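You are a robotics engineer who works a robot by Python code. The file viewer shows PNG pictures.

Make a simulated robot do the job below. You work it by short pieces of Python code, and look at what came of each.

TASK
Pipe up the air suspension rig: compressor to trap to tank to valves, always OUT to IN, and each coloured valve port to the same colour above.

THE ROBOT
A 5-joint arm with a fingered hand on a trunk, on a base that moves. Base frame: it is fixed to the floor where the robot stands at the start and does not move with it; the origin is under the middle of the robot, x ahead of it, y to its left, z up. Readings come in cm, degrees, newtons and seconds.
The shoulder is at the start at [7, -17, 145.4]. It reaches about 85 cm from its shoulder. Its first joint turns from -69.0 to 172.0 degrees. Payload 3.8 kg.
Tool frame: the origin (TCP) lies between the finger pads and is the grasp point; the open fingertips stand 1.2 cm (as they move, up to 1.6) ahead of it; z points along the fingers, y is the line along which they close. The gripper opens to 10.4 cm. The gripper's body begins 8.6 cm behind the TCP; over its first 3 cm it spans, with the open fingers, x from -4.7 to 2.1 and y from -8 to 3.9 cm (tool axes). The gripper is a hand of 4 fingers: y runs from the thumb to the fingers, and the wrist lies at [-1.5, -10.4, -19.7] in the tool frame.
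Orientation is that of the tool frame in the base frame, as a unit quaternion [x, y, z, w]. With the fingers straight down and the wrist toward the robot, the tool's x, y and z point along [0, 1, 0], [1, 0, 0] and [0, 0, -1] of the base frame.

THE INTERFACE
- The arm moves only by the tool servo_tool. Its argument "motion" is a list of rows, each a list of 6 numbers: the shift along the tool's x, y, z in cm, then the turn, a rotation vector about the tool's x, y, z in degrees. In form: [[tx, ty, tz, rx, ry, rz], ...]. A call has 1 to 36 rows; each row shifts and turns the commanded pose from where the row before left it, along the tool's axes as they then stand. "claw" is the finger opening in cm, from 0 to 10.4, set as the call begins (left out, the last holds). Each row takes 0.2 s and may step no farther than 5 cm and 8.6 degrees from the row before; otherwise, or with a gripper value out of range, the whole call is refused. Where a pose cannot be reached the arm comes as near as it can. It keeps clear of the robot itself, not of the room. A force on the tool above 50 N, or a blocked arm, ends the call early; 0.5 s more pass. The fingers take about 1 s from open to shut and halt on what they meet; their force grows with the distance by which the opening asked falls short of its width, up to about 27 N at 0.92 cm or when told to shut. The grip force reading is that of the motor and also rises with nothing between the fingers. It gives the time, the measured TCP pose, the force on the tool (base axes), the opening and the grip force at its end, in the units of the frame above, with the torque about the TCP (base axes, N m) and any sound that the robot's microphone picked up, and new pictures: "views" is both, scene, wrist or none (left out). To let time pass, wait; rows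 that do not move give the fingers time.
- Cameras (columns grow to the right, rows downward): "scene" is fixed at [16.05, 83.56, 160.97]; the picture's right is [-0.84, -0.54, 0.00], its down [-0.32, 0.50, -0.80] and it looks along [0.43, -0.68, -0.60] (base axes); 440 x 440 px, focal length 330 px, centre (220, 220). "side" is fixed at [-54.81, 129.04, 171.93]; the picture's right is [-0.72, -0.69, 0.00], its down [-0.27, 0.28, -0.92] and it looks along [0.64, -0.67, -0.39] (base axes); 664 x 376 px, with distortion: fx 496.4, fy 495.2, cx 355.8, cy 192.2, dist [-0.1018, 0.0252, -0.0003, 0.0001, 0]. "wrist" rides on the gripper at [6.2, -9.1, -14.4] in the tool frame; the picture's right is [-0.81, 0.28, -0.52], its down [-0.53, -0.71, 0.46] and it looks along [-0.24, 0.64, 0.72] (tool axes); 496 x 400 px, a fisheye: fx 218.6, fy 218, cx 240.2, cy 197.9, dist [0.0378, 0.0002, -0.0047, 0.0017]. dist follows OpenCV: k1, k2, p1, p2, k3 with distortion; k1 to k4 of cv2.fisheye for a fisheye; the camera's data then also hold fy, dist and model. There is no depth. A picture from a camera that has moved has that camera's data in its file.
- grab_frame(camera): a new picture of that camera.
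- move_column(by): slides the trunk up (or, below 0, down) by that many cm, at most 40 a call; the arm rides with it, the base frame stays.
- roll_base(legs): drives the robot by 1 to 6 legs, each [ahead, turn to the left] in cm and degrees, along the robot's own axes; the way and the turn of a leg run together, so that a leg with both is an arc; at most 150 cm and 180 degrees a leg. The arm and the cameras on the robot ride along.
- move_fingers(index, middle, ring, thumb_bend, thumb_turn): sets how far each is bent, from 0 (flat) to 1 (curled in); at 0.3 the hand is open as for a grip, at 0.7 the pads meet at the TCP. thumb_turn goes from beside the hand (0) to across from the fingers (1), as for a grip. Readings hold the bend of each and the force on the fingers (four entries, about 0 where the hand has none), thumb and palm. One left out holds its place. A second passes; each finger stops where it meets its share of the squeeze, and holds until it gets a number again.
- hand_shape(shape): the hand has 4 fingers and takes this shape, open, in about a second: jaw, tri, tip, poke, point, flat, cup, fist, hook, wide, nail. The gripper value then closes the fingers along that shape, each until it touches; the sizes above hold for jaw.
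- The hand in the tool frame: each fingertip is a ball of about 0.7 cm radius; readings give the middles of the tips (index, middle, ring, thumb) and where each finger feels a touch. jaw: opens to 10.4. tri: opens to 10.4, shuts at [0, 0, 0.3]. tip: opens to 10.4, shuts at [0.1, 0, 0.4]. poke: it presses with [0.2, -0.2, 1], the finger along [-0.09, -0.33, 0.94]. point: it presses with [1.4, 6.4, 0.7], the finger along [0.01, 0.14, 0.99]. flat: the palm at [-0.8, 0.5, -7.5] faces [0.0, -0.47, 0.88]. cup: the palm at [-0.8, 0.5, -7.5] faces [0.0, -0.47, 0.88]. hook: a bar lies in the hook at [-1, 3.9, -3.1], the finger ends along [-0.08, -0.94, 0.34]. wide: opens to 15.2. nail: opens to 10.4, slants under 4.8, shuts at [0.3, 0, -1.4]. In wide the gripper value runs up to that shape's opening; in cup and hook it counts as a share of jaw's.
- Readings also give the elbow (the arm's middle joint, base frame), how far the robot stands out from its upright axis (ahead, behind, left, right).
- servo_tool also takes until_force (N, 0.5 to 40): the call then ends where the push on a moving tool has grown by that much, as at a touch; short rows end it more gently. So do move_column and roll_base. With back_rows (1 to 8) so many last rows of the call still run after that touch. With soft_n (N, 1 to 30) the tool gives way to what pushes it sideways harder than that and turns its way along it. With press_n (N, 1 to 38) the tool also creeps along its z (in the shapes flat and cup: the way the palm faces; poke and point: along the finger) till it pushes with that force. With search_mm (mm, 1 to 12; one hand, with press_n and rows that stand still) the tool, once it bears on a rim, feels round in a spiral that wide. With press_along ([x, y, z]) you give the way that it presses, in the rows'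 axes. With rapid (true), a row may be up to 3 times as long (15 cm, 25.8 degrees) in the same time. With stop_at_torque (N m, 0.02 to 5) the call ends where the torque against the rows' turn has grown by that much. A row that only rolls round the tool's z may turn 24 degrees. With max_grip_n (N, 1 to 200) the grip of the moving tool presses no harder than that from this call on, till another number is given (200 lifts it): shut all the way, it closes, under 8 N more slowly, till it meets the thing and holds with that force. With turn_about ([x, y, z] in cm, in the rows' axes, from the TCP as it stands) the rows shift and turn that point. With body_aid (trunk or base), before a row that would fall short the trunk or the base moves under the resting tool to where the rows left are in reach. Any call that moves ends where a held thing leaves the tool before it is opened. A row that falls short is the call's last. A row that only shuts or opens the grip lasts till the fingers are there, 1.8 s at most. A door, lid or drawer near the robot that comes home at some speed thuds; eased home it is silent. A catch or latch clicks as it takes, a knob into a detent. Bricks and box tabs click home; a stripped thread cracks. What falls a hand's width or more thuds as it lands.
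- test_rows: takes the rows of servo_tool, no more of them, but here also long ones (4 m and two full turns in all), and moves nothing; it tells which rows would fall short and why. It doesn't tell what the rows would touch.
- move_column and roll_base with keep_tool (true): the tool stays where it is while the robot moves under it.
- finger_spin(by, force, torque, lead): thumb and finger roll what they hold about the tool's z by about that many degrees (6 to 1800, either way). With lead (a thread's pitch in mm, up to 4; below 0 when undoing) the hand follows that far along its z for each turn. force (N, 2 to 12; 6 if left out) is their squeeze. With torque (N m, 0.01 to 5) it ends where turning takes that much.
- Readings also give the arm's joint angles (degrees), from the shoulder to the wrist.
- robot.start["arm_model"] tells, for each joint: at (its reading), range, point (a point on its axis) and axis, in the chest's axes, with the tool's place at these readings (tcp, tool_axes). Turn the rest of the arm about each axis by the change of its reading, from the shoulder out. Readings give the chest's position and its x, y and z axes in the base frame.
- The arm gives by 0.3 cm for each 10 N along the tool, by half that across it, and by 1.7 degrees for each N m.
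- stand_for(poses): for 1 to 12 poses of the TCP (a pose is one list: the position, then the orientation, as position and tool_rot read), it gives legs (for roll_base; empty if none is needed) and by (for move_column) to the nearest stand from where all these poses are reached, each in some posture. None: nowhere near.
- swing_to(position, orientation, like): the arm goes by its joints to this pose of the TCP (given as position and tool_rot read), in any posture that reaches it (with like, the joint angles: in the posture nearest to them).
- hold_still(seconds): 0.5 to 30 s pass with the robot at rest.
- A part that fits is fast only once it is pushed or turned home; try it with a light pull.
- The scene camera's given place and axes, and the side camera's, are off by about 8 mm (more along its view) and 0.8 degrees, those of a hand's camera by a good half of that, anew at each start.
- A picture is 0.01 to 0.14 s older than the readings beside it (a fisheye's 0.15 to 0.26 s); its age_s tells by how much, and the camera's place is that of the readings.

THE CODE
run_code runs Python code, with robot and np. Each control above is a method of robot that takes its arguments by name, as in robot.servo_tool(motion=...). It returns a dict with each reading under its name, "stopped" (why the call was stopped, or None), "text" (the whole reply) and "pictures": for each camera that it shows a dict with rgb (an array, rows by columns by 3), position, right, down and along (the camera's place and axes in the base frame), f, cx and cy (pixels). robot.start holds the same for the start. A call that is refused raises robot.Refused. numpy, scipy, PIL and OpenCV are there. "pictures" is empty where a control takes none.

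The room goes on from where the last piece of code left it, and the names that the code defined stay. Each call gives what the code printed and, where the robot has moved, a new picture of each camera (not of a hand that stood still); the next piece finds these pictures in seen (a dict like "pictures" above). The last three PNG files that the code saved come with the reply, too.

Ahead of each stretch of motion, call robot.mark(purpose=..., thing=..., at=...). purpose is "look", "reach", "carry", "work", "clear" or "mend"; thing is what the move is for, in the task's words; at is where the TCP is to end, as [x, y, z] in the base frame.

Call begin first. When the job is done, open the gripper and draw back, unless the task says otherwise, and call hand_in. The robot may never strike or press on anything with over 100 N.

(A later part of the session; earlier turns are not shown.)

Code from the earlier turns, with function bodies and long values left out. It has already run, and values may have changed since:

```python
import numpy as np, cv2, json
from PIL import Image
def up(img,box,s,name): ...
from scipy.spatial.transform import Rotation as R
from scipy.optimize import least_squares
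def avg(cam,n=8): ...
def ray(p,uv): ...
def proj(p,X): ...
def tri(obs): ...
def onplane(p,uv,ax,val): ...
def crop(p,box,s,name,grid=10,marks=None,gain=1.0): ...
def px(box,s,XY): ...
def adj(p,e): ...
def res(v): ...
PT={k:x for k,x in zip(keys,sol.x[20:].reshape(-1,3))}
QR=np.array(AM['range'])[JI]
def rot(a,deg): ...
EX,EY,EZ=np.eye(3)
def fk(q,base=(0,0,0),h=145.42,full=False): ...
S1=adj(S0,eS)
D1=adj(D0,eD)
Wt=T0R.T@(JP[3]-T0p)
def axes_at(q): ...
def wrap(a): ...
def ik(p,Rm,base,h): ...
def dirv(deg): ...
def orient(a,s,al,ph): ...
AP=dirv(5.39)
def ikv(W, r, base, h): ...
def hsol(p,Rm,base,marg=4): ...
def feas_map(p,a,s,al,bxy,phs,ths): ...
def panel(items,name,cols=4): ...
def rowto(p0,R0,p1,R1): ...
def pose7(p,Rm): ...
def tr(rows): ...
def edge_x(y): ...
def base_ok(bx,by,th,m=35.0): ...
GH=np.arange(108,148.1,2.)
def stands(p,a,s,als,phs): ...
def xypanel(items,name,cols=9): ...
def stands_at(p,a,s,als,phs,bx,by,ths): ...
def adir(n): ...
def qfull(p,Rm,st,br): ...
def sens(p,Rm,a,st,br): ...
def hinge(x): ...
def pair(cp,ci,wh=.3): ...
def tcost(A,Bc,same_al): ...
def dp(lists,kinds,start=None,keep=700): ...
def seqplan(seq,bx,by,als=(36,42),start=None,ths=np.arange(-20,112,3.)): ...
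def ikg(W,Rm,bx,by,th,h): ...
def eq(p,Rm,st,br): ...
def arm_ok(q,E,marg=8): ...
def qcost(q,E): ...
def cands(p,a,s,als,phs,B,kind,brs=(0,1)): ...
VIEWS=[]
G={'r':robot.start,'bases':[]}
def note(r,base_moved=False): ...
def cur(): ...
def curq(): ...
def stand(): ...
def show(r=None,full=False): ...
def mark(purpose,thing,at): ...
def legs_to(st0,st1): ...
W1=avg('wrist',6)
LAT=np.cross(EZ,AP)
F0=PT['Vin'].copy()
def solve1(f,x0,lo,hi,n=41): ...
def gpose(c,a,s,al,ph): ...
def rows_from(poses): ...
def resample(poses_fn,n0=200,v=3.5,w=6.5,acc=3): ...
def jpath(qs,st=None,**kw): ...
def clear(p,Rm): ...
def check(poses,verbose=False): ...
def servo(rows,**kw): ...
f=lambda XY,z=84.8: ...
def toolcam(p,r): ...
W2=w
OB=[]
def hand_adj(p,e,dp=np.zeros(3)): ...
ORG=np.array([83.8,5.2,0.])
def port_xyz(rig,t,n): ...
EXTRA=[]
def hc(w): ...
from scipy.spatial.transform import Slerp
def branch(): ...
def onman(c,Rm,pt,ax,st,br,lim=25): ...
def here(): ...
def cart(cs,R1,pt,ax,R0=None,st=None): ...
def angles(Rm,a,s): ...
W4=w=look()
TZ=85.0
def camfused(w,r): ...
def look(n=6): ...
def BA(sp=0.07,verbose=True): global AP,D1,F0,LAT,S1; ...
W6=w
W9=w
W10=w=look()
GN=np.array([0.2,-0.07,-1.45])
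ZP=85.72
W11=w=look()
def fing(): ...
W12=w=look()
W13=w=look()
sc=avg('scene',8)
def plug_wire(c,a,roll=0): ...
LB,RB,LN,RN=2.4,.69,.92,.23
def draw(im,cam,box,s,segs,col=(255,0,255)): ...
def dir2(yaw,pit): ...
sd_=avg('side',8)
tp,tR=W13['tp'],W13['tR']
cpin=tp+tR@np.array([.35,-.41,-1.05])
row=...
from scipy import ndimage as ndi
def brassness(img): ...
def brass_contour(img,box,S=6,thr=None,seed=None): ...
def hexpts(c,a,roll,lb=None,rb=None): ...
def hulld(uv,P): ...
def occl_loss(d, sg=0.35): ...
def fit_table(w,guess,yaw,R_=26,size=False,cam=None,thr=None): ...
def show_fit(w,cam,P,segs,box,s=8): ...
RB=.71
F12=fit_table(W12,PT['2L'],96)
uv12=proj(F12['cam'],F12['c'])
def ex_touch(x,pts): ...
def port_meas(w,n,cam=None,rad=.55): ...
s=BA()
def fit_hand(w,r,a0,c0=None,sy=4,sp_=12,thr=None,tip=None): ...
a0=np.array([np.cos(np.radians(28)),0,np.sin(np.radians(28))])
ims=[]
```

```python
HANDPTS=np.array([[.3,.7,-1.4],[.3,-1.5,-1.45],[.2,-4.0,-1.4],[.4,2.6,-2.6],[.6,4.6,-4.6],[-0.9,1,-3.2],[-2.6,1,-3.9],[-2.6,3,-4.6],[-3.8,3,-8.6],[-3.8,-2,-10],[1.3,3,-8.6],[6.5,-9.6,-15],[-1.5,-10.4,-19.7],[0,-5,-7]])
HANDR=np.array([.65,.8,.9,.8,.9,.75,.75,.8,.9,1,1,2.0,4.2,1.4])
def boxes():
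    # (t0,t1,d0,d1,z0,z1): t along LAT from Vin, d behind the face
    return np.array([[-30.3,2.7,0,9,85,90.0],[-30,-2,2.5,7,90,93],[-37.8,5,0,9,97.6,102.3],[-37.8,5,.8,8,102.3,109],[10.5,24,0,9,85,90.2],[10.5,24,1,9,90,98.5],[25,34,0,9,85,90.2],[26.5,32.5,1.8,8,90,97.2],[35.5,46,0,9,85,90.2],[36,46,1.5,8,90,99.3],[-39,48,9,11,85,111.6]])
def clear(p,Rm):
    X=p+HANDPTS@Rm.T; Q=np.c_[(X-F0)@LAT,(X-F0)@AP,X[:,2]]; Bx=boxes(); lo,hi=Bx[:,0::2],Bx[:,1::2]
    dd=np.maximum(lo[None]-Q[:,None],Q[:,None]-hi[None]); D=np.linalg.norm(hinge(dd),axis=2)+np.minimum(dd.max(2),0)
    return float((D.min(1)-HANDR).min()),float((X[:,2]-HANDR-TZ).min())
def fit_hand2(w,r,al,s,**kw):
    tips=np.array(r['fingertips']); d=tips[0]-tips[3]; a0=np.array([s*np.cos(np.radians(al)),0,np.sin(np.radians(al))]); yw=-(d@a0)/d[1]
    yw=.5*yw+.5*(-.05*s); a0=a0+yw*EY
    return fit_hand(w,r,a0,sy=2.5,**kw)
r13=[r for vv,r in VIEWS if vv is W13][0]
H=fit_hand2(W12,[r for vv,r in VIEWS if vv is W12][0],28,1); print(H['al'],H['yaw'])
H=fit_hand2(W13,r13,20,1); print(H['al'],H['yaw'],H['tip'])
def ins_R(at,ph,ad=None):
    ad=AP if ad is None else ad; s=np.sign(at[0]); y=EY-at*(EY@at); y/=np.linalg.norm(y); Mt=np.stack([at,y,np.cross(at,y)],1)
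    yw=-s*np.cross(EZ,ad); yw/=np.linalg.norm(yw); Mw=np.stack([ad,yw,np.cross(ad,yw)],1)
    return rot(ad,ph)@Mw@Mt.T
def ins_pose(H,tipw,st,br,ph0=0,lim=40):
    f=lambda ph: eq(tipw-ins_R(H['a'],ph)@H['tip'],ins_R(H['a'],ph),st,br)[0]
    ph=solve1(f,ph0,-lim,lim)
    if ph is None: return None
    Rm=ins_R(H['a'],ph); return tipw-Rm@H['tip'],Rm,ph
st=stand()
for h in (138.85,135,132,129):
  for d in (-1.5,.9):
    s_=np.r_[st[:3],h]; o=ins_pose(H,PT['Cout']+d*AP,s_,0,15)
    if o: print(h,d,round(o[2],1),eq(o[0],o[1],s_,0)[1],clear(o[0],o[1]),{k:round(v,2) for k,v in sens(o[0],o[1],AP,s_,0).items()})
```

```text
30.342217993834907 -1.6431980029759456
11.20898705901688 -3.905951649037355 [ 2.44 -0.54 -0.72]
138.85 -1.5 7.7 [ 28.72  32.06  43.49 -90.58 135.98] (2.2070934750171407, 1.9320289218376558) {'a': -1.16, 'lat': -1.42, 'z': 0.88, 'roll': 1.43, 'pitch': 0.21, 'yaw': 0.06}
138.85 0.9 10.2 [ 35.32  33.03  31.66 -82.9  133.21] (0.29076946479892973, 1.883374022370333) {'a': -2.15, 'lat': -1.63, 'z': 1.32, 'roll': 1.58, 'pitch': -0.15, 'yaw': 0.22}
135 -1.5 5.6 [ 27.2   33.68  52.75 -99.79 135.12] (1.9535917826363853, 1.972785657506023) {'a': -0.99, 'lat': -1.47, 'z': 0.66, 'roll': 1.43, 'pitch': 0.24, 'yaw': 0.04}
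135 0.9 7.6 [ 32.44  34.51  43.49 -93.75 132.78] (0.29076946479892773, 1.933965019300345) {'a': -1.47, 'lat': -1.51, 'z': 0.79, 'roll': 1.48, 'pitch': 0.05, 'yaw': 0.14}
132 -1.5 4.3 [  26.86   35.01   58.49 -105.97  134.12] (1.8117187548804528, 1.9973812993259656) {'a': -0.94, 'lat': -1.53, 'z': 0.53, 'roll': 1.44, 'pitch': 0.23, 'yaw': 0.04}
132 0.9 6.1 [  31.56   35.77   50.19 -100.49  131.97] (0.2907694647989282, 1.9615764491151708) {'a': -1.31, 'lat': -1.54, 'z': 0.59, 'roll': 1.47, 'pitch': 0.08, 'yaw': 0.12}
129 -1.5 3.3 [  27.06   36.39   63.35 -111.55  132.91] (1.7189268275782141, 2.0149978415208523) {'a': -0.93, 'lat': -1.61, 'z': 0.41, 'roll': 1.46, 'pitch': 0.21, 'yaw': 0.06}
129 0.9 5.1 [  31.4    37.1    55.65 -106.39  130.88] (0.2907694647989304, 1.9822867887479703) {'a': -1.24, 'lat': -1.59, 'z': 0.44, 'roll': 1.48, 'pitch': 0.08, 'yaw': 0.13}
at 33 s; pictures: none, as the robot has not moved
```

```python
def cands2(poses,a,B,kind,brs=(0,1),wda=.6):
    """poses: list of (p,Rm,al,ph,extra cost)"""
    o=[]; B=np.atleast_2d(np.array(B,float)); lat=np.cross(EZ,a); I=np.eye(3)
    for p,Rm,al,ph,xc in poses:
        Gs=ikg(p+Rm@Wt,Rm,B[:,0:1],B[:,1:2],B[:,2:3],GH[None,:])
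        for br in brs:
            e,q,E=Gs[br]; k=arm_ok(q,E); i,j=np.where((e[:,:-1]*e[:,1:]<0)&k[:,:-1]&k[:,1:])
            if not len(i): continue
            h=GH[j]+2*e[i,j]/(e[i,j]-e[i,j+1]); b=B[i]
            g=lambda dp,dr: ikg(p+dp+dr@Rm@Wt,dr@Rm,b[:,0],b[:,1],b[:,2],h)[br]
            e0,qq,EE=g(0,I)
            da=(g(.2*a,I)[0]-e0)*5; dl=(g(.2*lat,I)[0]-e0)*5; dz=(g(.2*EZ,I)[0]-e0)*5; dr=g(0,rot(a,1))[0]-e0; dp=g(0,rot(lat,1))[0]-e0
            gp=np.sqrt(da**2+dl**2+dz**2); c=qcost(qq,EE)+xc
            if kind=='pick': c=c+(gp/np.hypot(dr,.7*dp)/4)**2
            else: c=c+(da/wda)**2+(gp/(np.abs(dr)+1e-3)/5)**2
            o.append(np.c_[b,h,np.full(len(i),al),np.full(len(i),ph),np.full(len(i),br),c,qq,da])
    o=np.vstack(o) if o else np.zeros((0,14))
    return o[np.isfinite(o[:,7])]
def ins_poses(H,port,phs=None):
    s=np.sign(H['a'][0]); out=[]
    for ph in (np.arange(-24,25,2.) if phs is None else phs):
        Rm=ins_R(H['a'],ph); p=PT[port]+.9*AP-Rm@H['tip']; c1,c2=clear(p,Rm)
        out.append((p-.5*AP,Rm,H.get('al',0),ph,((ph-s*8)/14)**2+(hinge(.15-c1)/.2)**2+(hinge(.8-c2)/.4)**2))
    return out
def near_stands(st,turns=np.arange(-60,61,2.),drives=(0,)):
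    B=[]
    for d in drives:
        for t in turns:
            xy=st[:2]+d*dirv(st[2]+t/2)[:2]; B.append((xy[0],xy[1],st[2]+t))
    B=np.array(B); return B[base_ok(*B.T)|(np.hypot(*(B[:,:2]-st[:2]).T)<.01)]
def movecost(st,C,br):
    d=np.hypot(C[:,0]-st[0],C[:,1]-st[1]); dt=np.abs(C[:,2]-st[2]); dh=np.abs(C[:,3]-st[3])
    return ((d>.01)|(dt>.1))*.7+dt/30+d/12+np.minimum(dh/1.,1)*.4+dh/12+(C[:,6]!=br)*2.5
C=cands2(ins_poses(H,'Cout'),AP,near_stands(st,drives=(0,-4,3)),'ins'); tc=C[:,7]+movecost(st,C,0); k=np.argsort(tc)[:8]; print(np.c_[tc[k],C[k]])
```

```text
[[  3.54   8.63  31.56  51.18 138.92  11.21  18.     0.     2.15  32.78  24.54  45.77 -85.9  130.12  -0.71]
 [  3.55   8.59  31.58  53.18 138.91  11.21  16.     0.     2.24  31.7   26.15  46.04 -86.94 131.05  -0.78]
 [  3.75   8.68  31.53  49.18 139.05  11.21  20.     0.     2.24  33.96  22.86  44.93 -84.48 129.18  -0.66]
 [  3.77   8.54  31.61  55.18 138.99  11.21  14.     0.     2.48  30.7   27.7   45.85 -87.66 131.96  -0.86]
 [  3.96   8.59  31.58  53.18 133.81  11.21  14.     0.     1.86  30.41  27.88  57.79 -98.55 130.13  -0.66]
 [  3.97   8.63  31.56  51.18 133.3   11.21  16.     0.     1.76  31.49  26.31  58.65 -98.61 129.17  -0.59]
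 [  4.02   8.54  31.61  55.18 134.36  11.21  12.     0.     2.02  29.36  29.37  56.66 -98.34 131.1   -0.73]
 [  4.02   8.68  31.53  49.18 132.92  11.21  18.     0.     1.71  32.59  24.64  59.08 -98.34 128.24  -0.52]]
at 33 s; pictures: none, as the robot has not moved
```

```python
s_=np.r_[st[:3],135.0]; o=ins_pose(H,PT['Cout']-1.5*AP,s_,0,6); qi=eq(o[0],o[1],s_,0)[1]
poses=jpath([curq(),qi],v=3,w=6); rows=check(poses)
print(np.array([np.r_[p+Rm@H['tip'],clear(p,Rm),np.degrees(np.arctan2((Rm@H['a'])[1],(Rm@H['a'])[0])),np.degrees(np.arcsin((Rm@H['a'])[2]))] for p,Rm in poses]))
```

```text
rows 18 min rig/table clearance [-1.19  2.32] | every row is in reach
[[66.92 40.04 88.73  6.94  2.38 98.32 16.64]
 [67.79 40.03 88.71  6.23  2.35 96.45 16.46]
 [69.46 39.98 88.71  4.89  2.32 92.68 16.18]
 [71.8  39.83 88.74  3.14  2.32 86.92 15.93]
 [73.9  39.62 88.79  1.75  2.35 81.06 15.83]
 [75.77 39.37 88.85  0.84  2.4  75.11 15.81]
 [77.4  39.11 88.91  0.39  2.46 69.08 15.81]
 [78.77 38.86 88.96 -0.55  2.54 63.   15.75]
 [79.89 38.66 88.99 -1.19  2.62 56.86 15.57]
 [80.74 38.53 89.02 -1.19  2.71 50.71 15.19]
 [81.32 38.5  89.04 -1.18  2.82 44.57 14.57]
 [81.64 38.6  89.08 -1.15  2.97 38.47 13.64]
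 [81.7  38.86 89.16 -1.07  3.16 32.46 12.35]
 [81.49 39.3  89.3  -0.91  3.41 26.59 10.69]
 [81.01 39.95 89.54 -0.16  3.71 20.88  8.62]
 [80.28 40.82 89.92  0.9   4.18 15.38  6.15]
 [79.29 41.92 90.5   1.91  4.87 10.1   3.27]
 [78.49 42.79 91.02  2.67  5.48  6.72  1.14]
 [78.05 43.26 91.34  3.07  5.84  5.07  0.01]]
at 33 s; pictures: scene, wrist, side
```

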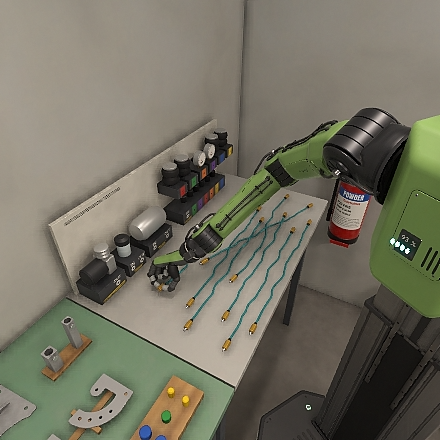

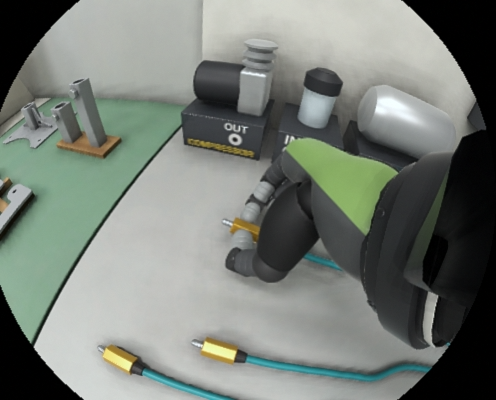

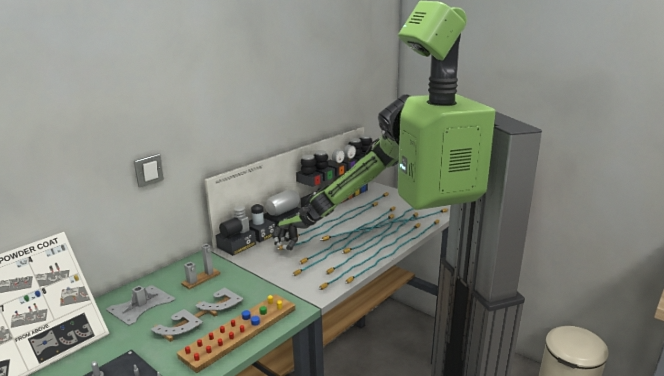

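```python
QW=np.array([1,1,1,1.3,1.5])
def ikpos(qref,c,pt,st):
    q=np.array(qref,float)
    f=lambda q:(lambda p,Rm:p+Rm@pt)(*fk(q,st[:3],st[3]))
    for it in range(12):
        x=f(q); J=np.array([(f(q+.05*e)-x)/.05 for e in np.eye(5)]).T
        w=QW*(1+hinge(12-np.minimum(q-QR[:,0],QR[:,1]-q))/3); Wi=np.diag(1/w**2)
        qn=qref+Wi@J.T@np.linalg.solve(J@Wi@J.T+1e-7*np.eye(3),c-x+J@(q-qref))
        d=qn-q; q=q+d*min(1,15/max(np.abs(d).max(),1e-9))
        if np.abs(d).max()<.01: break
    return q
def bez(P,u):
    P=np.array(P,float)
    while len(P)>1: P=P[:-1]*(1-u)+P[1:]*u
    return P[0]
def gpath(q0,q1,mids,pt,st=None,ease=(0,1),n=25,**kw):
    from scipy.interpolate import CubicSpline
    st=stand() if st is None else st; f=lambda q:(lambda p,Rm:p+Rm@pt)(*fk(q,st[:3],st[3]))
    c0,c1=f(q0),f(q1); P=[c0]+[np.array(m,float) for m in (mids(c0,c1) if callable(mids) else mids)]+[c1]
    us=np.linspace(0,1,n); sm=lambda u:(lambda t:.5*t+.5*t*t*(3-2*t))(np.clip((u-ease[0])/(ease[1]-ease[0]),0,1))
    qs=np.array([ikpos(q0+sm(u)*(q1-q0),bez(P,u),pt,st) for u in us]); G['qs']=qs
    m=np.minimum(qs-QR[:,0],QR[:,1]-qs).min()
    if m<2: print('WARNING joint margin',m)
    cs=CubicSpline(us,qs); return resample(lambda u:fk(cs(u),st[:3],st[3]),n0=100,**kw)
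poses=gpath(curq(),qi,lambda c0,c1:[c0+[0,0,3],c1-4*AP+[0,0,1]],GN,v=3,w=6); rows=check(poses)
print(np.array([np.r_[p+Rm@H['tip'],clear(p,Rm),np.degrees(np.arctan2((Rm@H['a'])[1],(Rm@H['a'])[0])),np.degrees(np.arcsin((Rm@H['a'])[2]))] for p,Rm in poses])[::2]); print(G['qs'][::4])
```

```text
rows 19 min rig/table clearance [3.07 2.38] | every row is in reach
[[66.92 40.04 88.73  6.94  2.38 98.32 16.64]
 [67.49 40.48 90.06  7.05  3.76 93.66 14.3 ]
 [68.77 41.31 90.99  6.96  4.69 82.39 14.14]
 [70.03 41.95 91.51  6.87  5.25 70.9  14.63]
 [71.26 42.43 91.84  6.8   5.66 59.31 14.46]
 [72.43 42.75 91.99  6.76  5.97 47.8  13.04]
 [73.51 42.93 92.01  6.51  6.14 36.66 10.18]
 [74.48 42.99 91.9   6.25  6.19 26.02  6.1 ]
 [75.53 43.02 91.72  5.66  6.19 15.64  1.53]
 [77.26 43.2  91.47  3.91  6.01  6.63 -0.6 ]]
[[ -33.9    54.1    91.1   -24.6   112.9 ]
 [ -33.87   55.54   95.57  -33.62  115.62]
 [ -28.74   52.38   98.81  -48.7   119.4 ]
 [ -18.01   45.72   98.22  -67.87  123.68]
 [  -0.7    38.28   88.61  -89.95  127.93]
 [  19.53   33.99   65.31 -102.99  131.99]
 [  27.2    33.68   52.75  -99.79  135.12]]
at 33 s; pictures: scene, wrist, side
```

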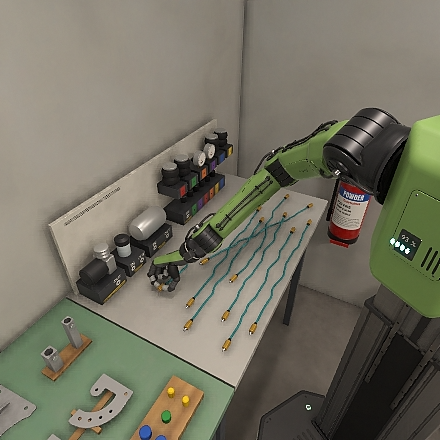

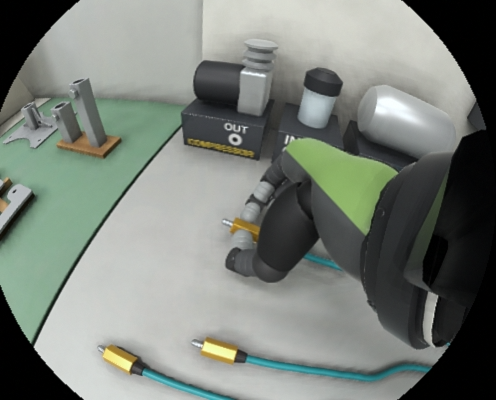

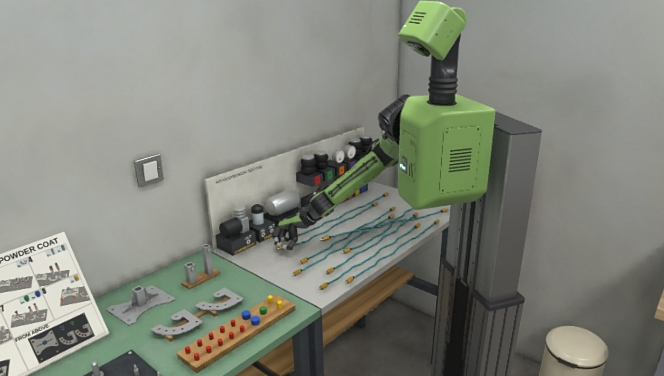

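```python
mark('carry','hose end for the compressor OUT',o[0])
servo(rows); show(); fing()
if G['r']['stopped'] is None:
    note(robot.move_column(by=float(135.0-stand()[3]))); show()
W14=w=look(); H=fit_hand2(w,G['r'],11,1); print(H['al'],H['yaw'],H['tip'],H['x'],H['cost'])
uv,sc_,d,vis=port_meas(w,'Cout'); print(uv,sc_,d)
box=(190,190,280,260); im=show_fit(w,H['cam'],H['P'],H['segs'],box,10); Image.fromarray(im).save('a.png')
sc=avg('scene',8); sd_=avg('side',8); crop(sc,(105,255,165,305),12,'b.png'); crop(sd_,(235,220,290,260),14,'c.png')
```

```text
t 37.0 stop None p [75.77 42.66 90.04] F [-0.5, -0.8, 0.0] T [-0.01, 0.05, 0.02] w 0.62 gf 6.6 q [ 27.6  33.6  51.9 -99.6 135.1] st [  7.01  29.03  63.18 138.85] fkerr [-0.01 -0.12  0.04] [ 0.04 -0.05  0.02]
   > touch: [[0.09, 0.34, -0.92], -, -, [0.4, -0.91, -1.0]]
   > joints allow a turn about the tool's z of: [0.0, 0.0]
ff [8.6, 0.1, 0.0, 0.1, 8.1, 0.1] tips [[0.38, 0.76, -1.26], [-0.96, -0.2, -5.88], [-2.52, -0.45, -6.59], [0.22, -1.49, -1.46]] bend [0.75, 1.0, 1.0, 0.5, 1.0]
t 38.1 stop None p [75.81 42.6  86.19] F [-2.1, -1.3, -0.9] T [0.04, -0.01, 0.02] w 0.62 gf 7.0 q [ 27.5  33.7  52.3 -99.8 135.1] st [  7.    29.03  63.18 135.03] fkerr [-0.03 -0.18 -0.15] [-0.08 -0.02  0.06]
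   > touch: [[0.08, 0.27, -0.88], -, -, [0.45, -0.99, -1.01]]
8.720443579694646 -3.4584431178616324 [ 2.27 -0.52 -0.81] [-0.1  -0.06  0.08  0.45 -2.27  0.59] 18.77233858027091
[202.48 210.12] 0.44610482454299927 (np.float64(0.14999999999999414), np.float64(0.5250000000000035))
at 38 s; pictures: scene, wrist, side, a.png, b.png, c.png
```

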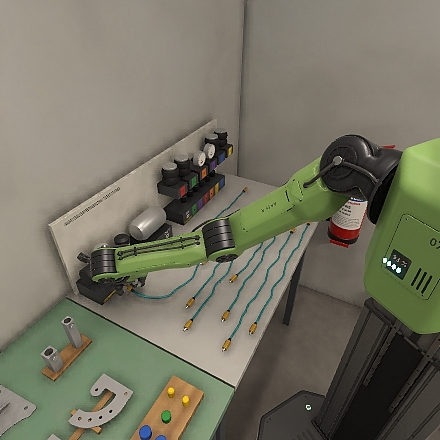

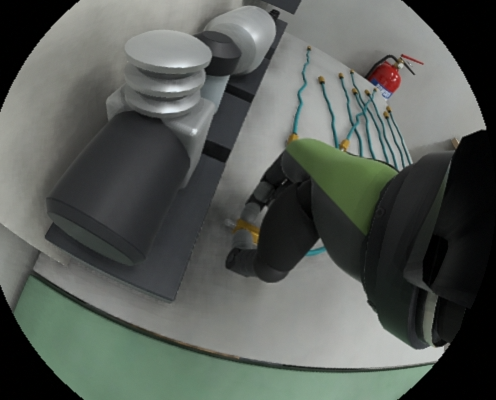

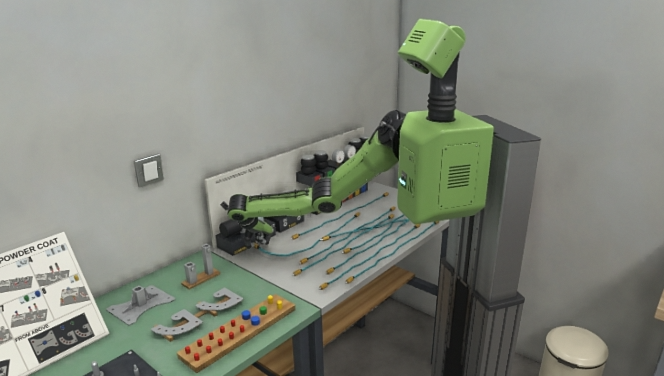

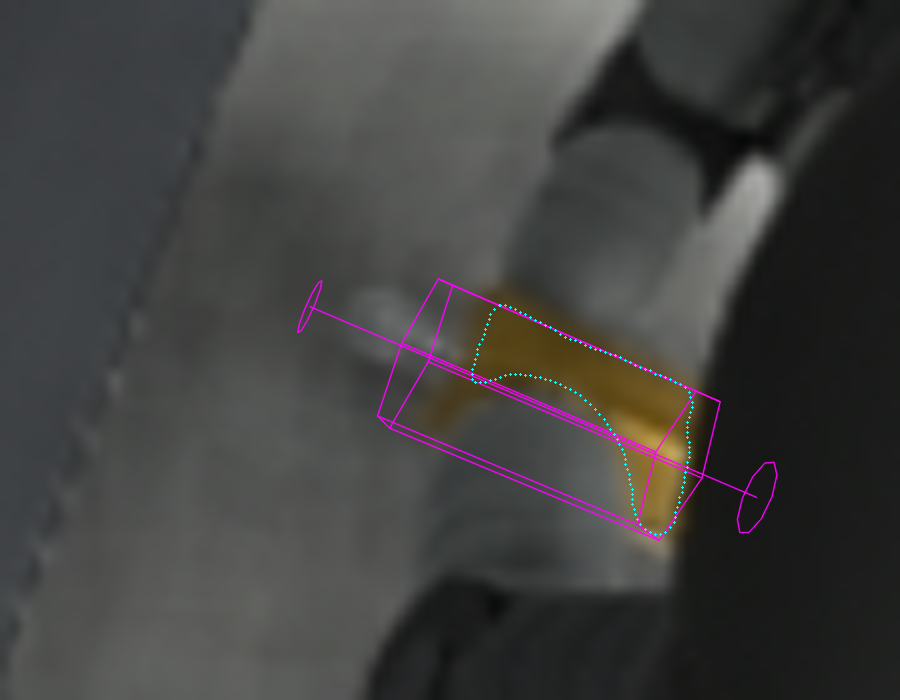

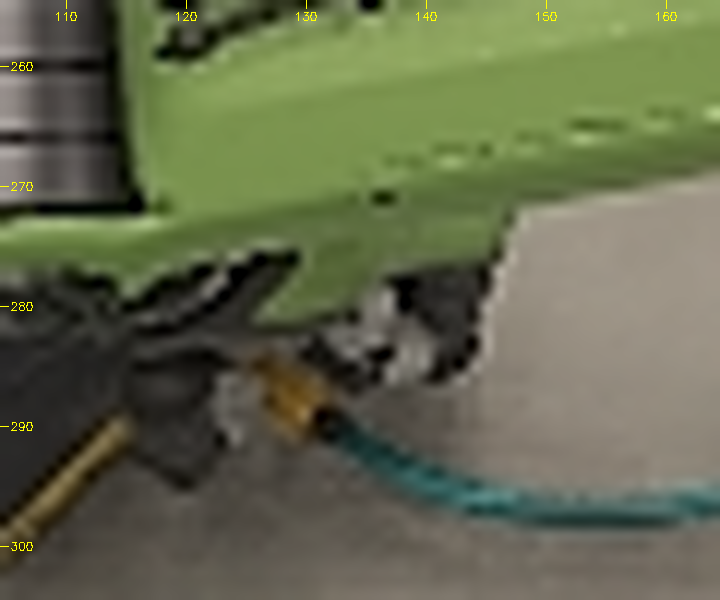

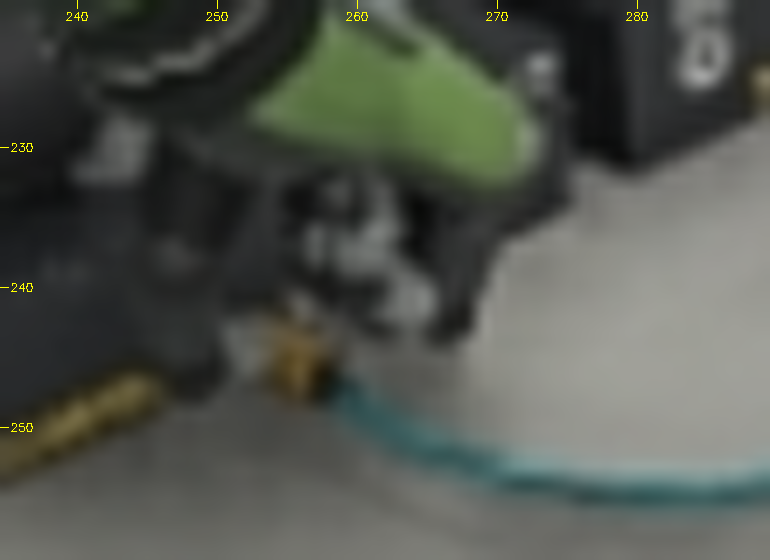

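```python
def brass_contour(img,box,S=6,thr=None,seed=None):
    x0,y0,x1,y1=box; c=cv2.resize(img[y0:y1,x0:x1].astype(np.float32),None,fx=S,fy=S,interpolation=cv2.INTER_CUBIC)
    ch=(c[...,0]+c[...,1])/2-c[...,2]; ch[c[...,1]>c[...,0]+6]=0
    ch=ch-np.clip(np.percentile(ch,30),0,20)
    loc=ndi.grey_dilation(ch,size=(4*S+1,4*S+1)); t=np.clip(.47*loc,11,46) if thr is None else thr
    m=(ch>t)|((ch>14)&(c[...,0]>228)); m=ndi.binary_fill_holes(ndi.binary_closing(m,iterations=3))
    lab,n=ndi.label(m)
    if n==0: return np.zeros((0,2)),c,m
    big=ndi.binary_opening(m,iterations=5)
    if seed is None or not big.any(): k=1+np.argmax(ndi.sum(m,lab,range(1,n+1)))
    else:
        d,ix=ndi.distance_transform_edt(~big,return_indices=True); u,v=int((seed[0]-x0+.5)*S),int((seed[1]-y0+.5)*S); k=lab[ix[0][v,u],ix[1][v,u]]
    m=lab==k; cs=cv2.findContours(m.astype(np.uint8),cv2.RETR_EXTERNAL,cv2.CHAIN_APPROX_NONE)[0]; P=max(cs,key=len)[::3,0].astype(float)
    return (P+.5)/S-.5+[x0,y0],c,m
W14['rgb']=avg('wrist',16)['rgb']; w=W14
H=fit_hand2(w,G['r'],11,1); print(H['al'],H['yaw'],H['tip'],H['x'],H['cost'])
box=(205,200,270,250); wb=dict(w); wb['rgb']=np.clip(w['rgb']*1.9,0,255).astype(np.uint8)
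im=show_fit(wb,H['cam'],H['P'],H['segs'],box,9); Image.fromarray(np.hstack([crop(wb,box,9,None),im])).save('a.png')
tp,tR=w['tp'],w['tR']; print(tp+tR@H['tip'],PT['Cout']-1.5*AP,tR@H['a'])
ims=[]
for cam,img,box,s in ((S1,sc,np.array([112,275,147,302]),16),(D1,sd_,np.array([238,232,273,259]),16)):
    ims.append(draw(crop(img,tuple(box),s,None,grid=0,gain=1.5),cam,box,s,H['segs']))
Image.fromarray(np.hstack(ims)).save('b.png')
```

```text
4.307300619760397 -3.2085008660612298 [ 1.95 -0.46 -1.04] [-0.46 -0.04  0.03  0.68 -6.68  6.21] 22.012027100834946
[77.57 43.03 87.72] [78.03 43.27 87.47] [0.99 0.06 0.12]
at 38 s; pictures: a.png, b.png
```

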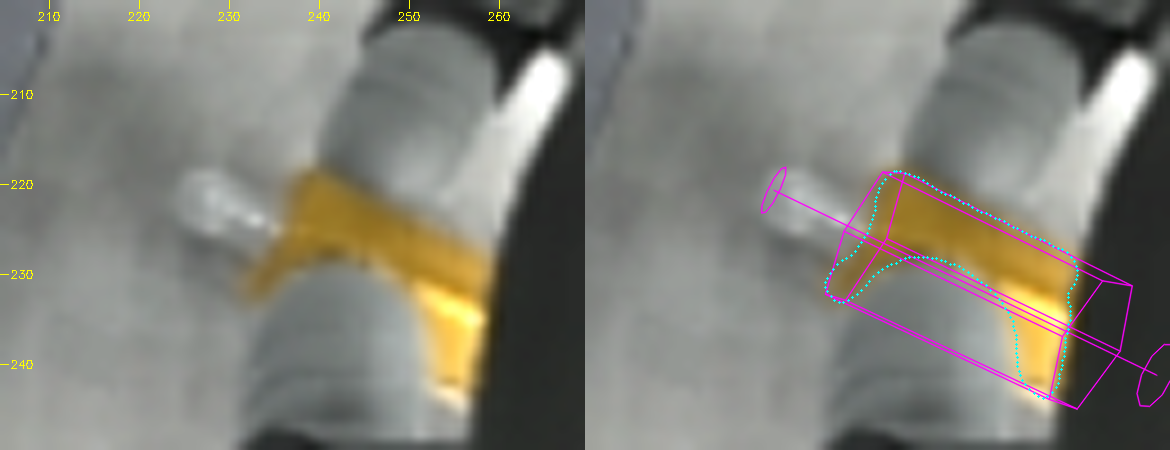

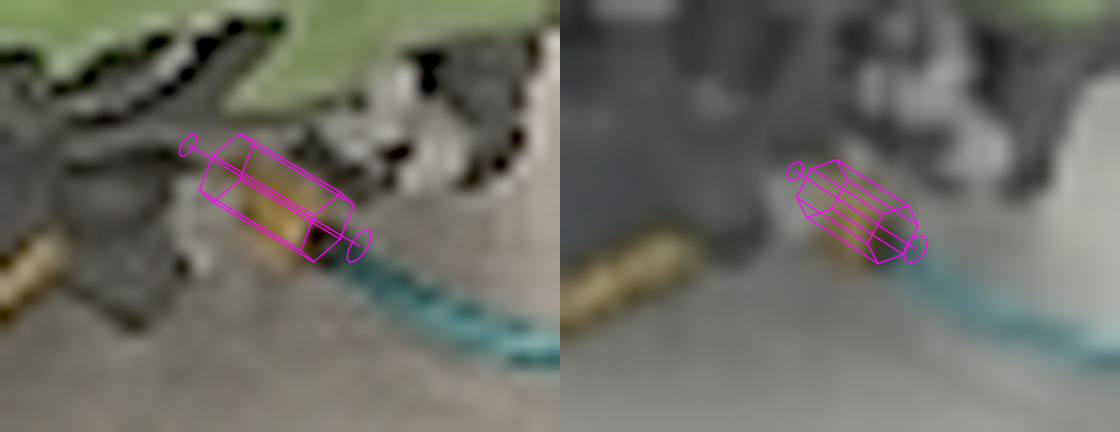

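```python
for o_ in OB:
    if o_[1] in 'SD' and o_[2] in('Cout','Tin','2L','3L','1L'): print(o_[1],o_[2],proj(S1 if o_[1]=='S' else D1,PT[o_[2]])-o_[3],end='; ')
print(w['parts'])
def rigpt(t,d,z): return np.r_[F0[:2],0]+t*LAT+d*AP+z*EZ
def rigco(X): return np.array([(X-F0)@LAT,(X-F0)@AP,X[2]])
def onface(cam,uv,d=0):
    o,r=ray(cam,uv); return o+r*(d-(o-F0)@AP)/(r@AP)
print('comp corners',[rigco(onface(hc(W4),px((205,110),9,p))) for p in((466,124),(461,433),(613,149),(574,455))],[rigco(onface(hc(W2),px((185,140),12,p))) for p in((15,232),(78,527))])
crop(w,(150,70,290,320),4,'a.png',gain=1.5,marks=proj(hc(w),np.array([rigpt(t,0,90) for t in np.arange(24,48,1.)])))
```

```text
S Cout [ 0.11 -0.18]; D Cout [ 0.17 -0.09]; S Tin [-0.04 -0.06]; D Tin [0.02 0.05]; S 1L [ 0.16 -0.08]; D 1L [-0.19  0.06]; S 2L [-0.16  0.05]; D 2L [0.06 0.08]; S 3L [ 0.03 -0.04]; D 3L [0.01 0.01]; [[-0.04 -0.07 -0.11]
 [-0.01  0.11  0.03]
 [ 0.06 -0.04  0.08]]
comp corners [array([35.27, -0.  , 90.11]), array([35.16, -0.  , 85.17]), array([33.42, -0.  , 90.06]), array([33.55, -0.  , 85.14])] [array([45.8 , -0.  , 89.83]), array([45.97,  0.  , 84.57])]
at 38 s; pictures: a.png
```

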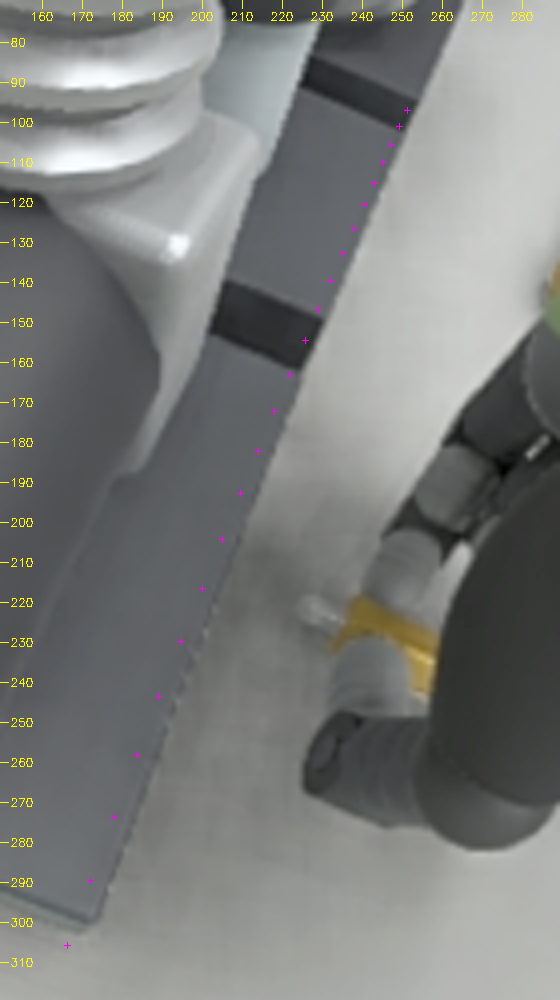

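```python
A=crop(w,(210,135,245,175),12,None,gain=1.6,grid=5); B_=crop(w,(155,280,190,320),12,None,gain=1.6,grid=5); C_=crop(w,(235,75,270,115),12,None,gain=1.6,grid=5)
Image.fromarray(np.hstack([A,B_,C_])).save('a.png')
A=crop(W12,(250,85,300,160),8,None,gain=1.6); B_=crop(W12,(170,80,220,155),8,None,gain=1.6); C_=crop(W12,(325,90,375,165),8,None,gain=1.6)
Image.fromarray(np.hstack([A,B_,C_])).save('b.png')
```

```text
at 38 s; pictures: a.png, b.png
```

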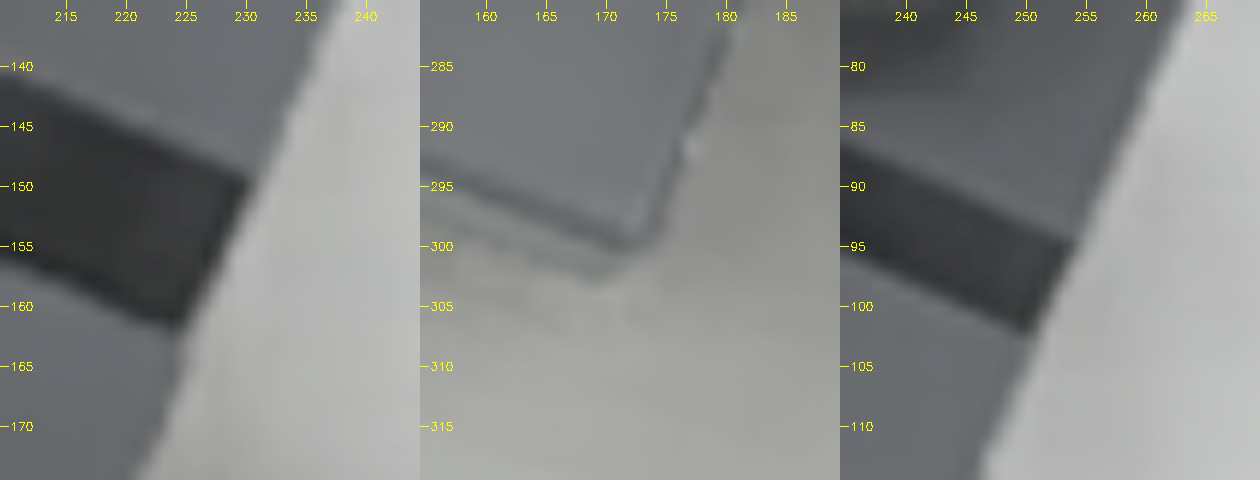

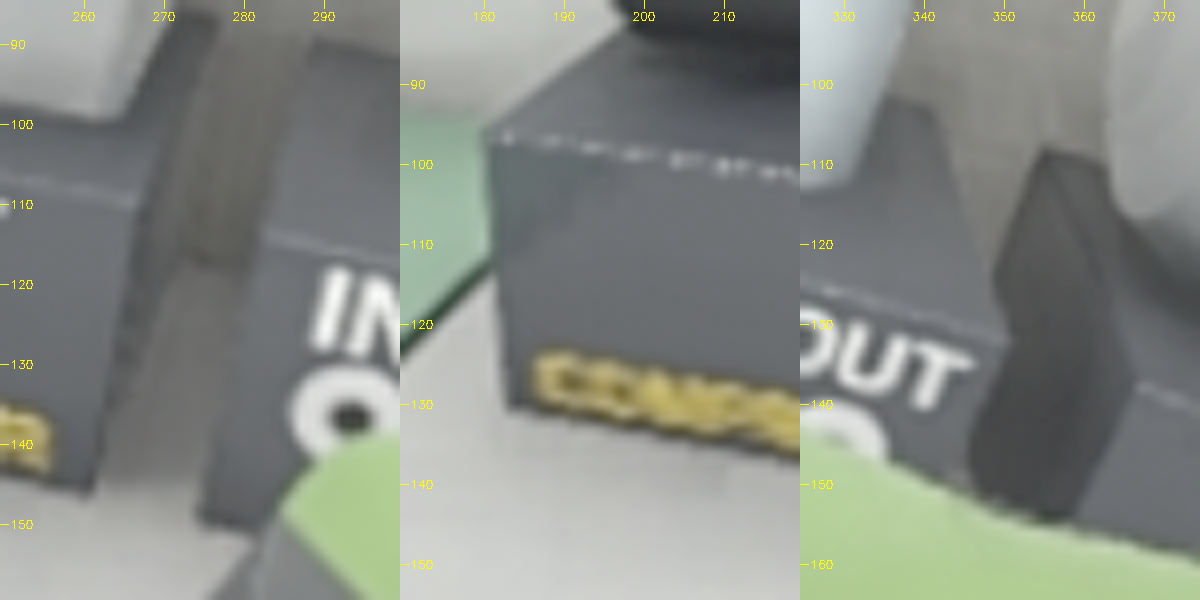

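```python
cor={'cCR':(px((210,135),12,(186,336)),px((250,85),8,(141,203))),'cTL':(px((210,135),12,(256,180)),px((250,85),8,(261,234))),
     'cCL':(px((155,280),12,(657-420,252)),px((170,80),8,(481-400,133))),'cTR':(px((235,75),12,(1036-840,338)),px((325,90),8,(1012-800,343))),'cKL':(px((235,75),12,(1078-840,240)),px((325,90),8,(1135-800,384)))}
for k,(u14,u12) in cor.items():
    PT[k]=onface(hc(W12),u12); OB.append((W14,'W',k,u14,.6)); OB.append((W12,'W',k,u12,.5))
OB.append((W4,'W','cCR',px((205,110),9,(468,124)),.5)); OB.append((W4,'W','cTL',px((205,110),9,(610,148)),.5))
OB.append((W12,'W','Tin',px((250,85),8,(351,417)),.3))
def ex_corner(x,pts):
    a=dirv(x[18]); zs=np.array([pts[k][2] for k in cor]); return np.r_[[((pts[k]-ORG)@a-x[19])/.05 for k in cor],(zs-zs.mean())/.04]
EXTRA.append(ex_corner)
s=BA(); print([rigco(PT[k]) for k in cor],W14['dv'],W12['dv'],PT['Cout'])
H=fit_hand2(w,G['r'],6,1); print(H['al'],H['yaw'],H['tip'],H['x'],H['cost'])
print('tip rel. port',rigco(w['tp']+w['dv']+w['tR']@H['tip'])-rigco(PT['Cout']),w['tR']@H['a'])
```

```text
rms 0.49 eW [ 0.01  0.46 -1.01  0.04 -0.05  0.1 ] sd [0.08 0.06 0.1  0.12 0.11 0.06] 
rig [ 5.11 -1.03 -1.05 87.59 99.95 85.7 ] sd [0.08 0.08 0.08 0.08 0.09 0.07] 
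t [  2.12  -5.29 -12.71 -20.06 -27.43 -34.87  -0.16  -4.68  -9.29 -13.83 -18.44 -23.01 -27.65  38.38  31.52  27.33  20.49  13.19] dv rms [0.07 0.04 0.07]
[array([35.2 ,  0.02, 90.18]), array([33.49,  0.  , 90.14]), array([45.75, -0.06, 90.16]), array([25.57,  0.  , 90.15]), array([23.63,  0.  , 90.15])] [ 0.03  0.07 -0.06] [-0.03 -0.    0.04] [79.35 43.33 87.59]
4.273254043327084 -3.2487214072860024 [ 2.19 -0.5  -1.  ] [-0.22 -0.06  0.05  0.47 -1.72 -3.01] 22.303866716509468
tip rel. port [-0.05 -1.53  0.08] [0.99 0.06 0.12]
at 38 s; pictures: none, as the robot has not moved
```

```python
def align_R(Rm,at,ad,frac=1.):
    v=Rm@at; ax=np.cross(v,ad); ang=np.degrees(np.arcsin(np.linalg.norm(ax)))
    return Rm if ang<1e-3 else rot(ax/np.linalg.norm(ax),ang*frac)@Rm
def ins_path(H,tip_true,port,ds,frac=1.,nblend=3,off=(0,0)):
    p0,R0=here(); st=stand(); br=branch(); t0=p0+R0@H['tip']; sh=t0-tip_true; R1=align_R(R0,H['a'],AP,frac); sl=Slerp([0,1],R.from_matrix([R0,R1]))
    tg=PT[port]+sh+off[0]*LAT+off[1]*EZ; e0=t0-tg; e0-=AP*(e0@AP); out=[(p0,R0)]
    for i,d in enumerate(ds):
        u=min(1,(i+1)/nblend); out.append(onman(tg+d*AP+e0*(1-u),sl(u).as_matrix(),H['tip'],AP,st,br)[:2])
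    G['sh']=sh
    return out
def tipnow(H,port):
    p,Rm=here(); return rigco(p+Rm@H['tip'])-rigco(PT[port])
tt=w['tp']+w['dv']+w['tR']@H['tip']
ds=[-1.25,-.95,-.65,-.4]+list(np.arange(-.25,1.15,.12))
poses=ins_path(H,tt,'Cout',ds,frac=.6); rows=check(poses); print(G['sh'],eq(*poses[-1],stand(),0)[1])
mark('work','hose end into the compressor OUT',poses[-1][0])
servo(rows,until_force=3); show(); fing(); print(tipnow(H,'Cout'))
W15=w=look(10); wb=dict(w); wb['rgb']=np.clip(w['rgb']*1.9,0,255).astype(np.uint8); crop(wb,(200,195,275,255),9,'a.png')
```

```text
rows 16 min rig/table clearance [-0.11  1.97] | every row is in reach
[-0.06 -0.06  0.02] [ 37.06  34.73  35.92 -92.43 128.24]
t 41.1 stop stopped in row 13: the force on the tool changed by as much as was asked; the commanded pose now lies on the row's line, as far along as the tool got p [77.6  42.83 86.23] F [1.1, 0.3, 0.0] T [0.0, -0.03, 0.01] w 0.57 gf 9.0 q [ 35.1  34.4  39.4 -94.6 129.1] st [  7.    29.04  63.18 135.03] fkerr [-0.05 -0.13 -0.08] [-0.06  0.08  0.01]
   > touch: [[0.16, 0.3, -0.81], -, -, [0.07, -1.01, -0.98]]
   > joints allow a turn about the tool's z of: [10.0, -10.0]
   > stopped in row 13: the force on the tool changed by as much as was asked; the commanded pose now lies on the row's line, as far along as the tool got
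ff [12.2, 0.0, 0.0, 0.0, 12.0, 0.1] tips [[0.38, 0.73, -1.25], [-0.96, -0.2, -5.88], [-2.52, -0.45, -6.59], [0.16, -1.51, -1.51]] bend [0.75, 1.0, 1.0, 0.5, 1.0]
[-0.05  0.31 -0.03]
at 41 s; pictures: scene, wrist, side, a.png
```

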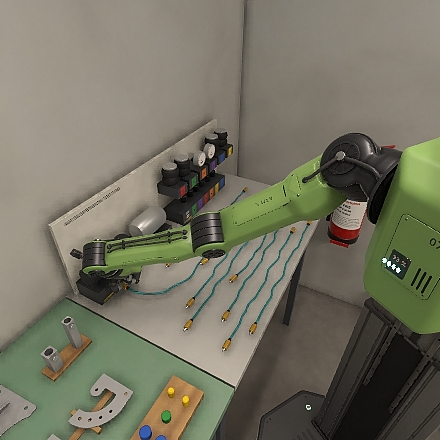

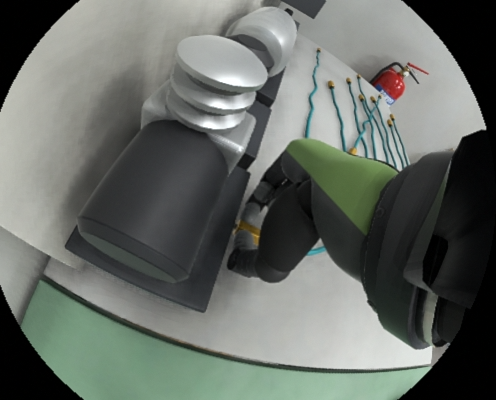

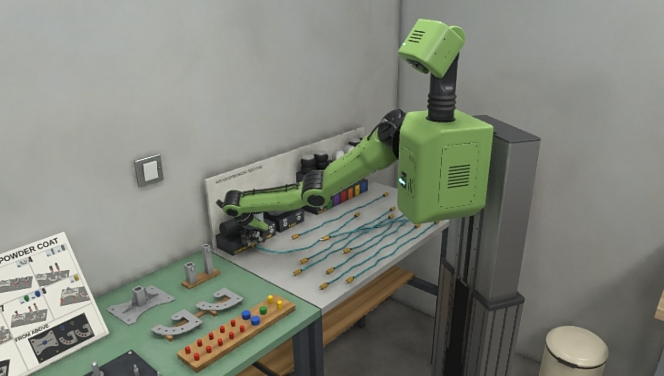

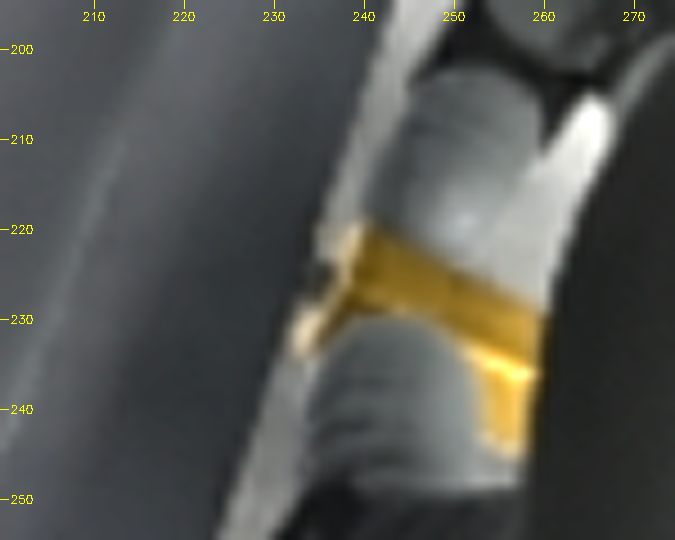

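```python
H=fit_hand2(w,G['r'],3,1); print(H['al'],H['yaw'],H['tip'],H['x'],H['cost'])
print('tip rel',rigco(w['tp']+w['tR']@H['tip'])-rigco(PT['Cout']),w['tR']@H['a'],'cam',rigco(hc(w)['position']))
p0,R0=here(); X=p0+HANDPTS@R0.T; print(np.c_[np.array([rigco(x) for x in X]),HANDR])
wb=dict(w); wb['rgb']=np.clip(w['rgb']*1.9,0,255).astype(np.uint8); box=(200,195,275,255)
im=show_fit(wb,H['cam'],H['P'],H['segs']+[[rigpt(t,0,90.15) for t in np.arange(35.2,46,1.)]],box,9); Image.fromarray(im).save('a.png')
sc=avg('scene',8); sd_=avg('side',8); crop(sc,(65,225,165,310),8,'b.png',gain=1.5); crop(sd_,(205,185,290,260),10,'c.png',gain=1.5)
```

```text
3.2694729802928584 -4.313543712923176 [ 2.07 -0.59 -1.03] [-0.3  -0.09  0.08  0.09  0.27 -1.37] 23.364637595508214
tip rel [ 0.02  0.19 -0.03] [0.99 0.09 0.07] cam [ 46.15   3.09 102.88]
[[ 37.39  -1.68  87.61   0.65]
 [ 39.56  -1.55  87.91   0.8 ]
 [ 42.05  -1.49  88.13   0.9 ]
 [ 35.37  -1.85  88.59   0.8 ]
 [ 33.16  -2.02  90.35   0.9 ]
 [ 36.99  -3.11  89.21   0.75]
 [ 37.04  -4.88  89.7    0.75]
 [ 34.98  -5.09  90.17   0.8 ]
 [ 34.65  -6.77  93.97   0.9 ]
 [ 39.46  -6.63  95.93   1.  ]
 [ 34.27  -1.72  94.56   1.  ]
 [ 45.69   3.42 102.92   2.  ]
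 [ 46.59  -5.03 106.72   4.2 ]
 [ 42.47  -2.31  93.75   1.4 ]]
at 41 s; pictures: a.png, b.png, c.png
```

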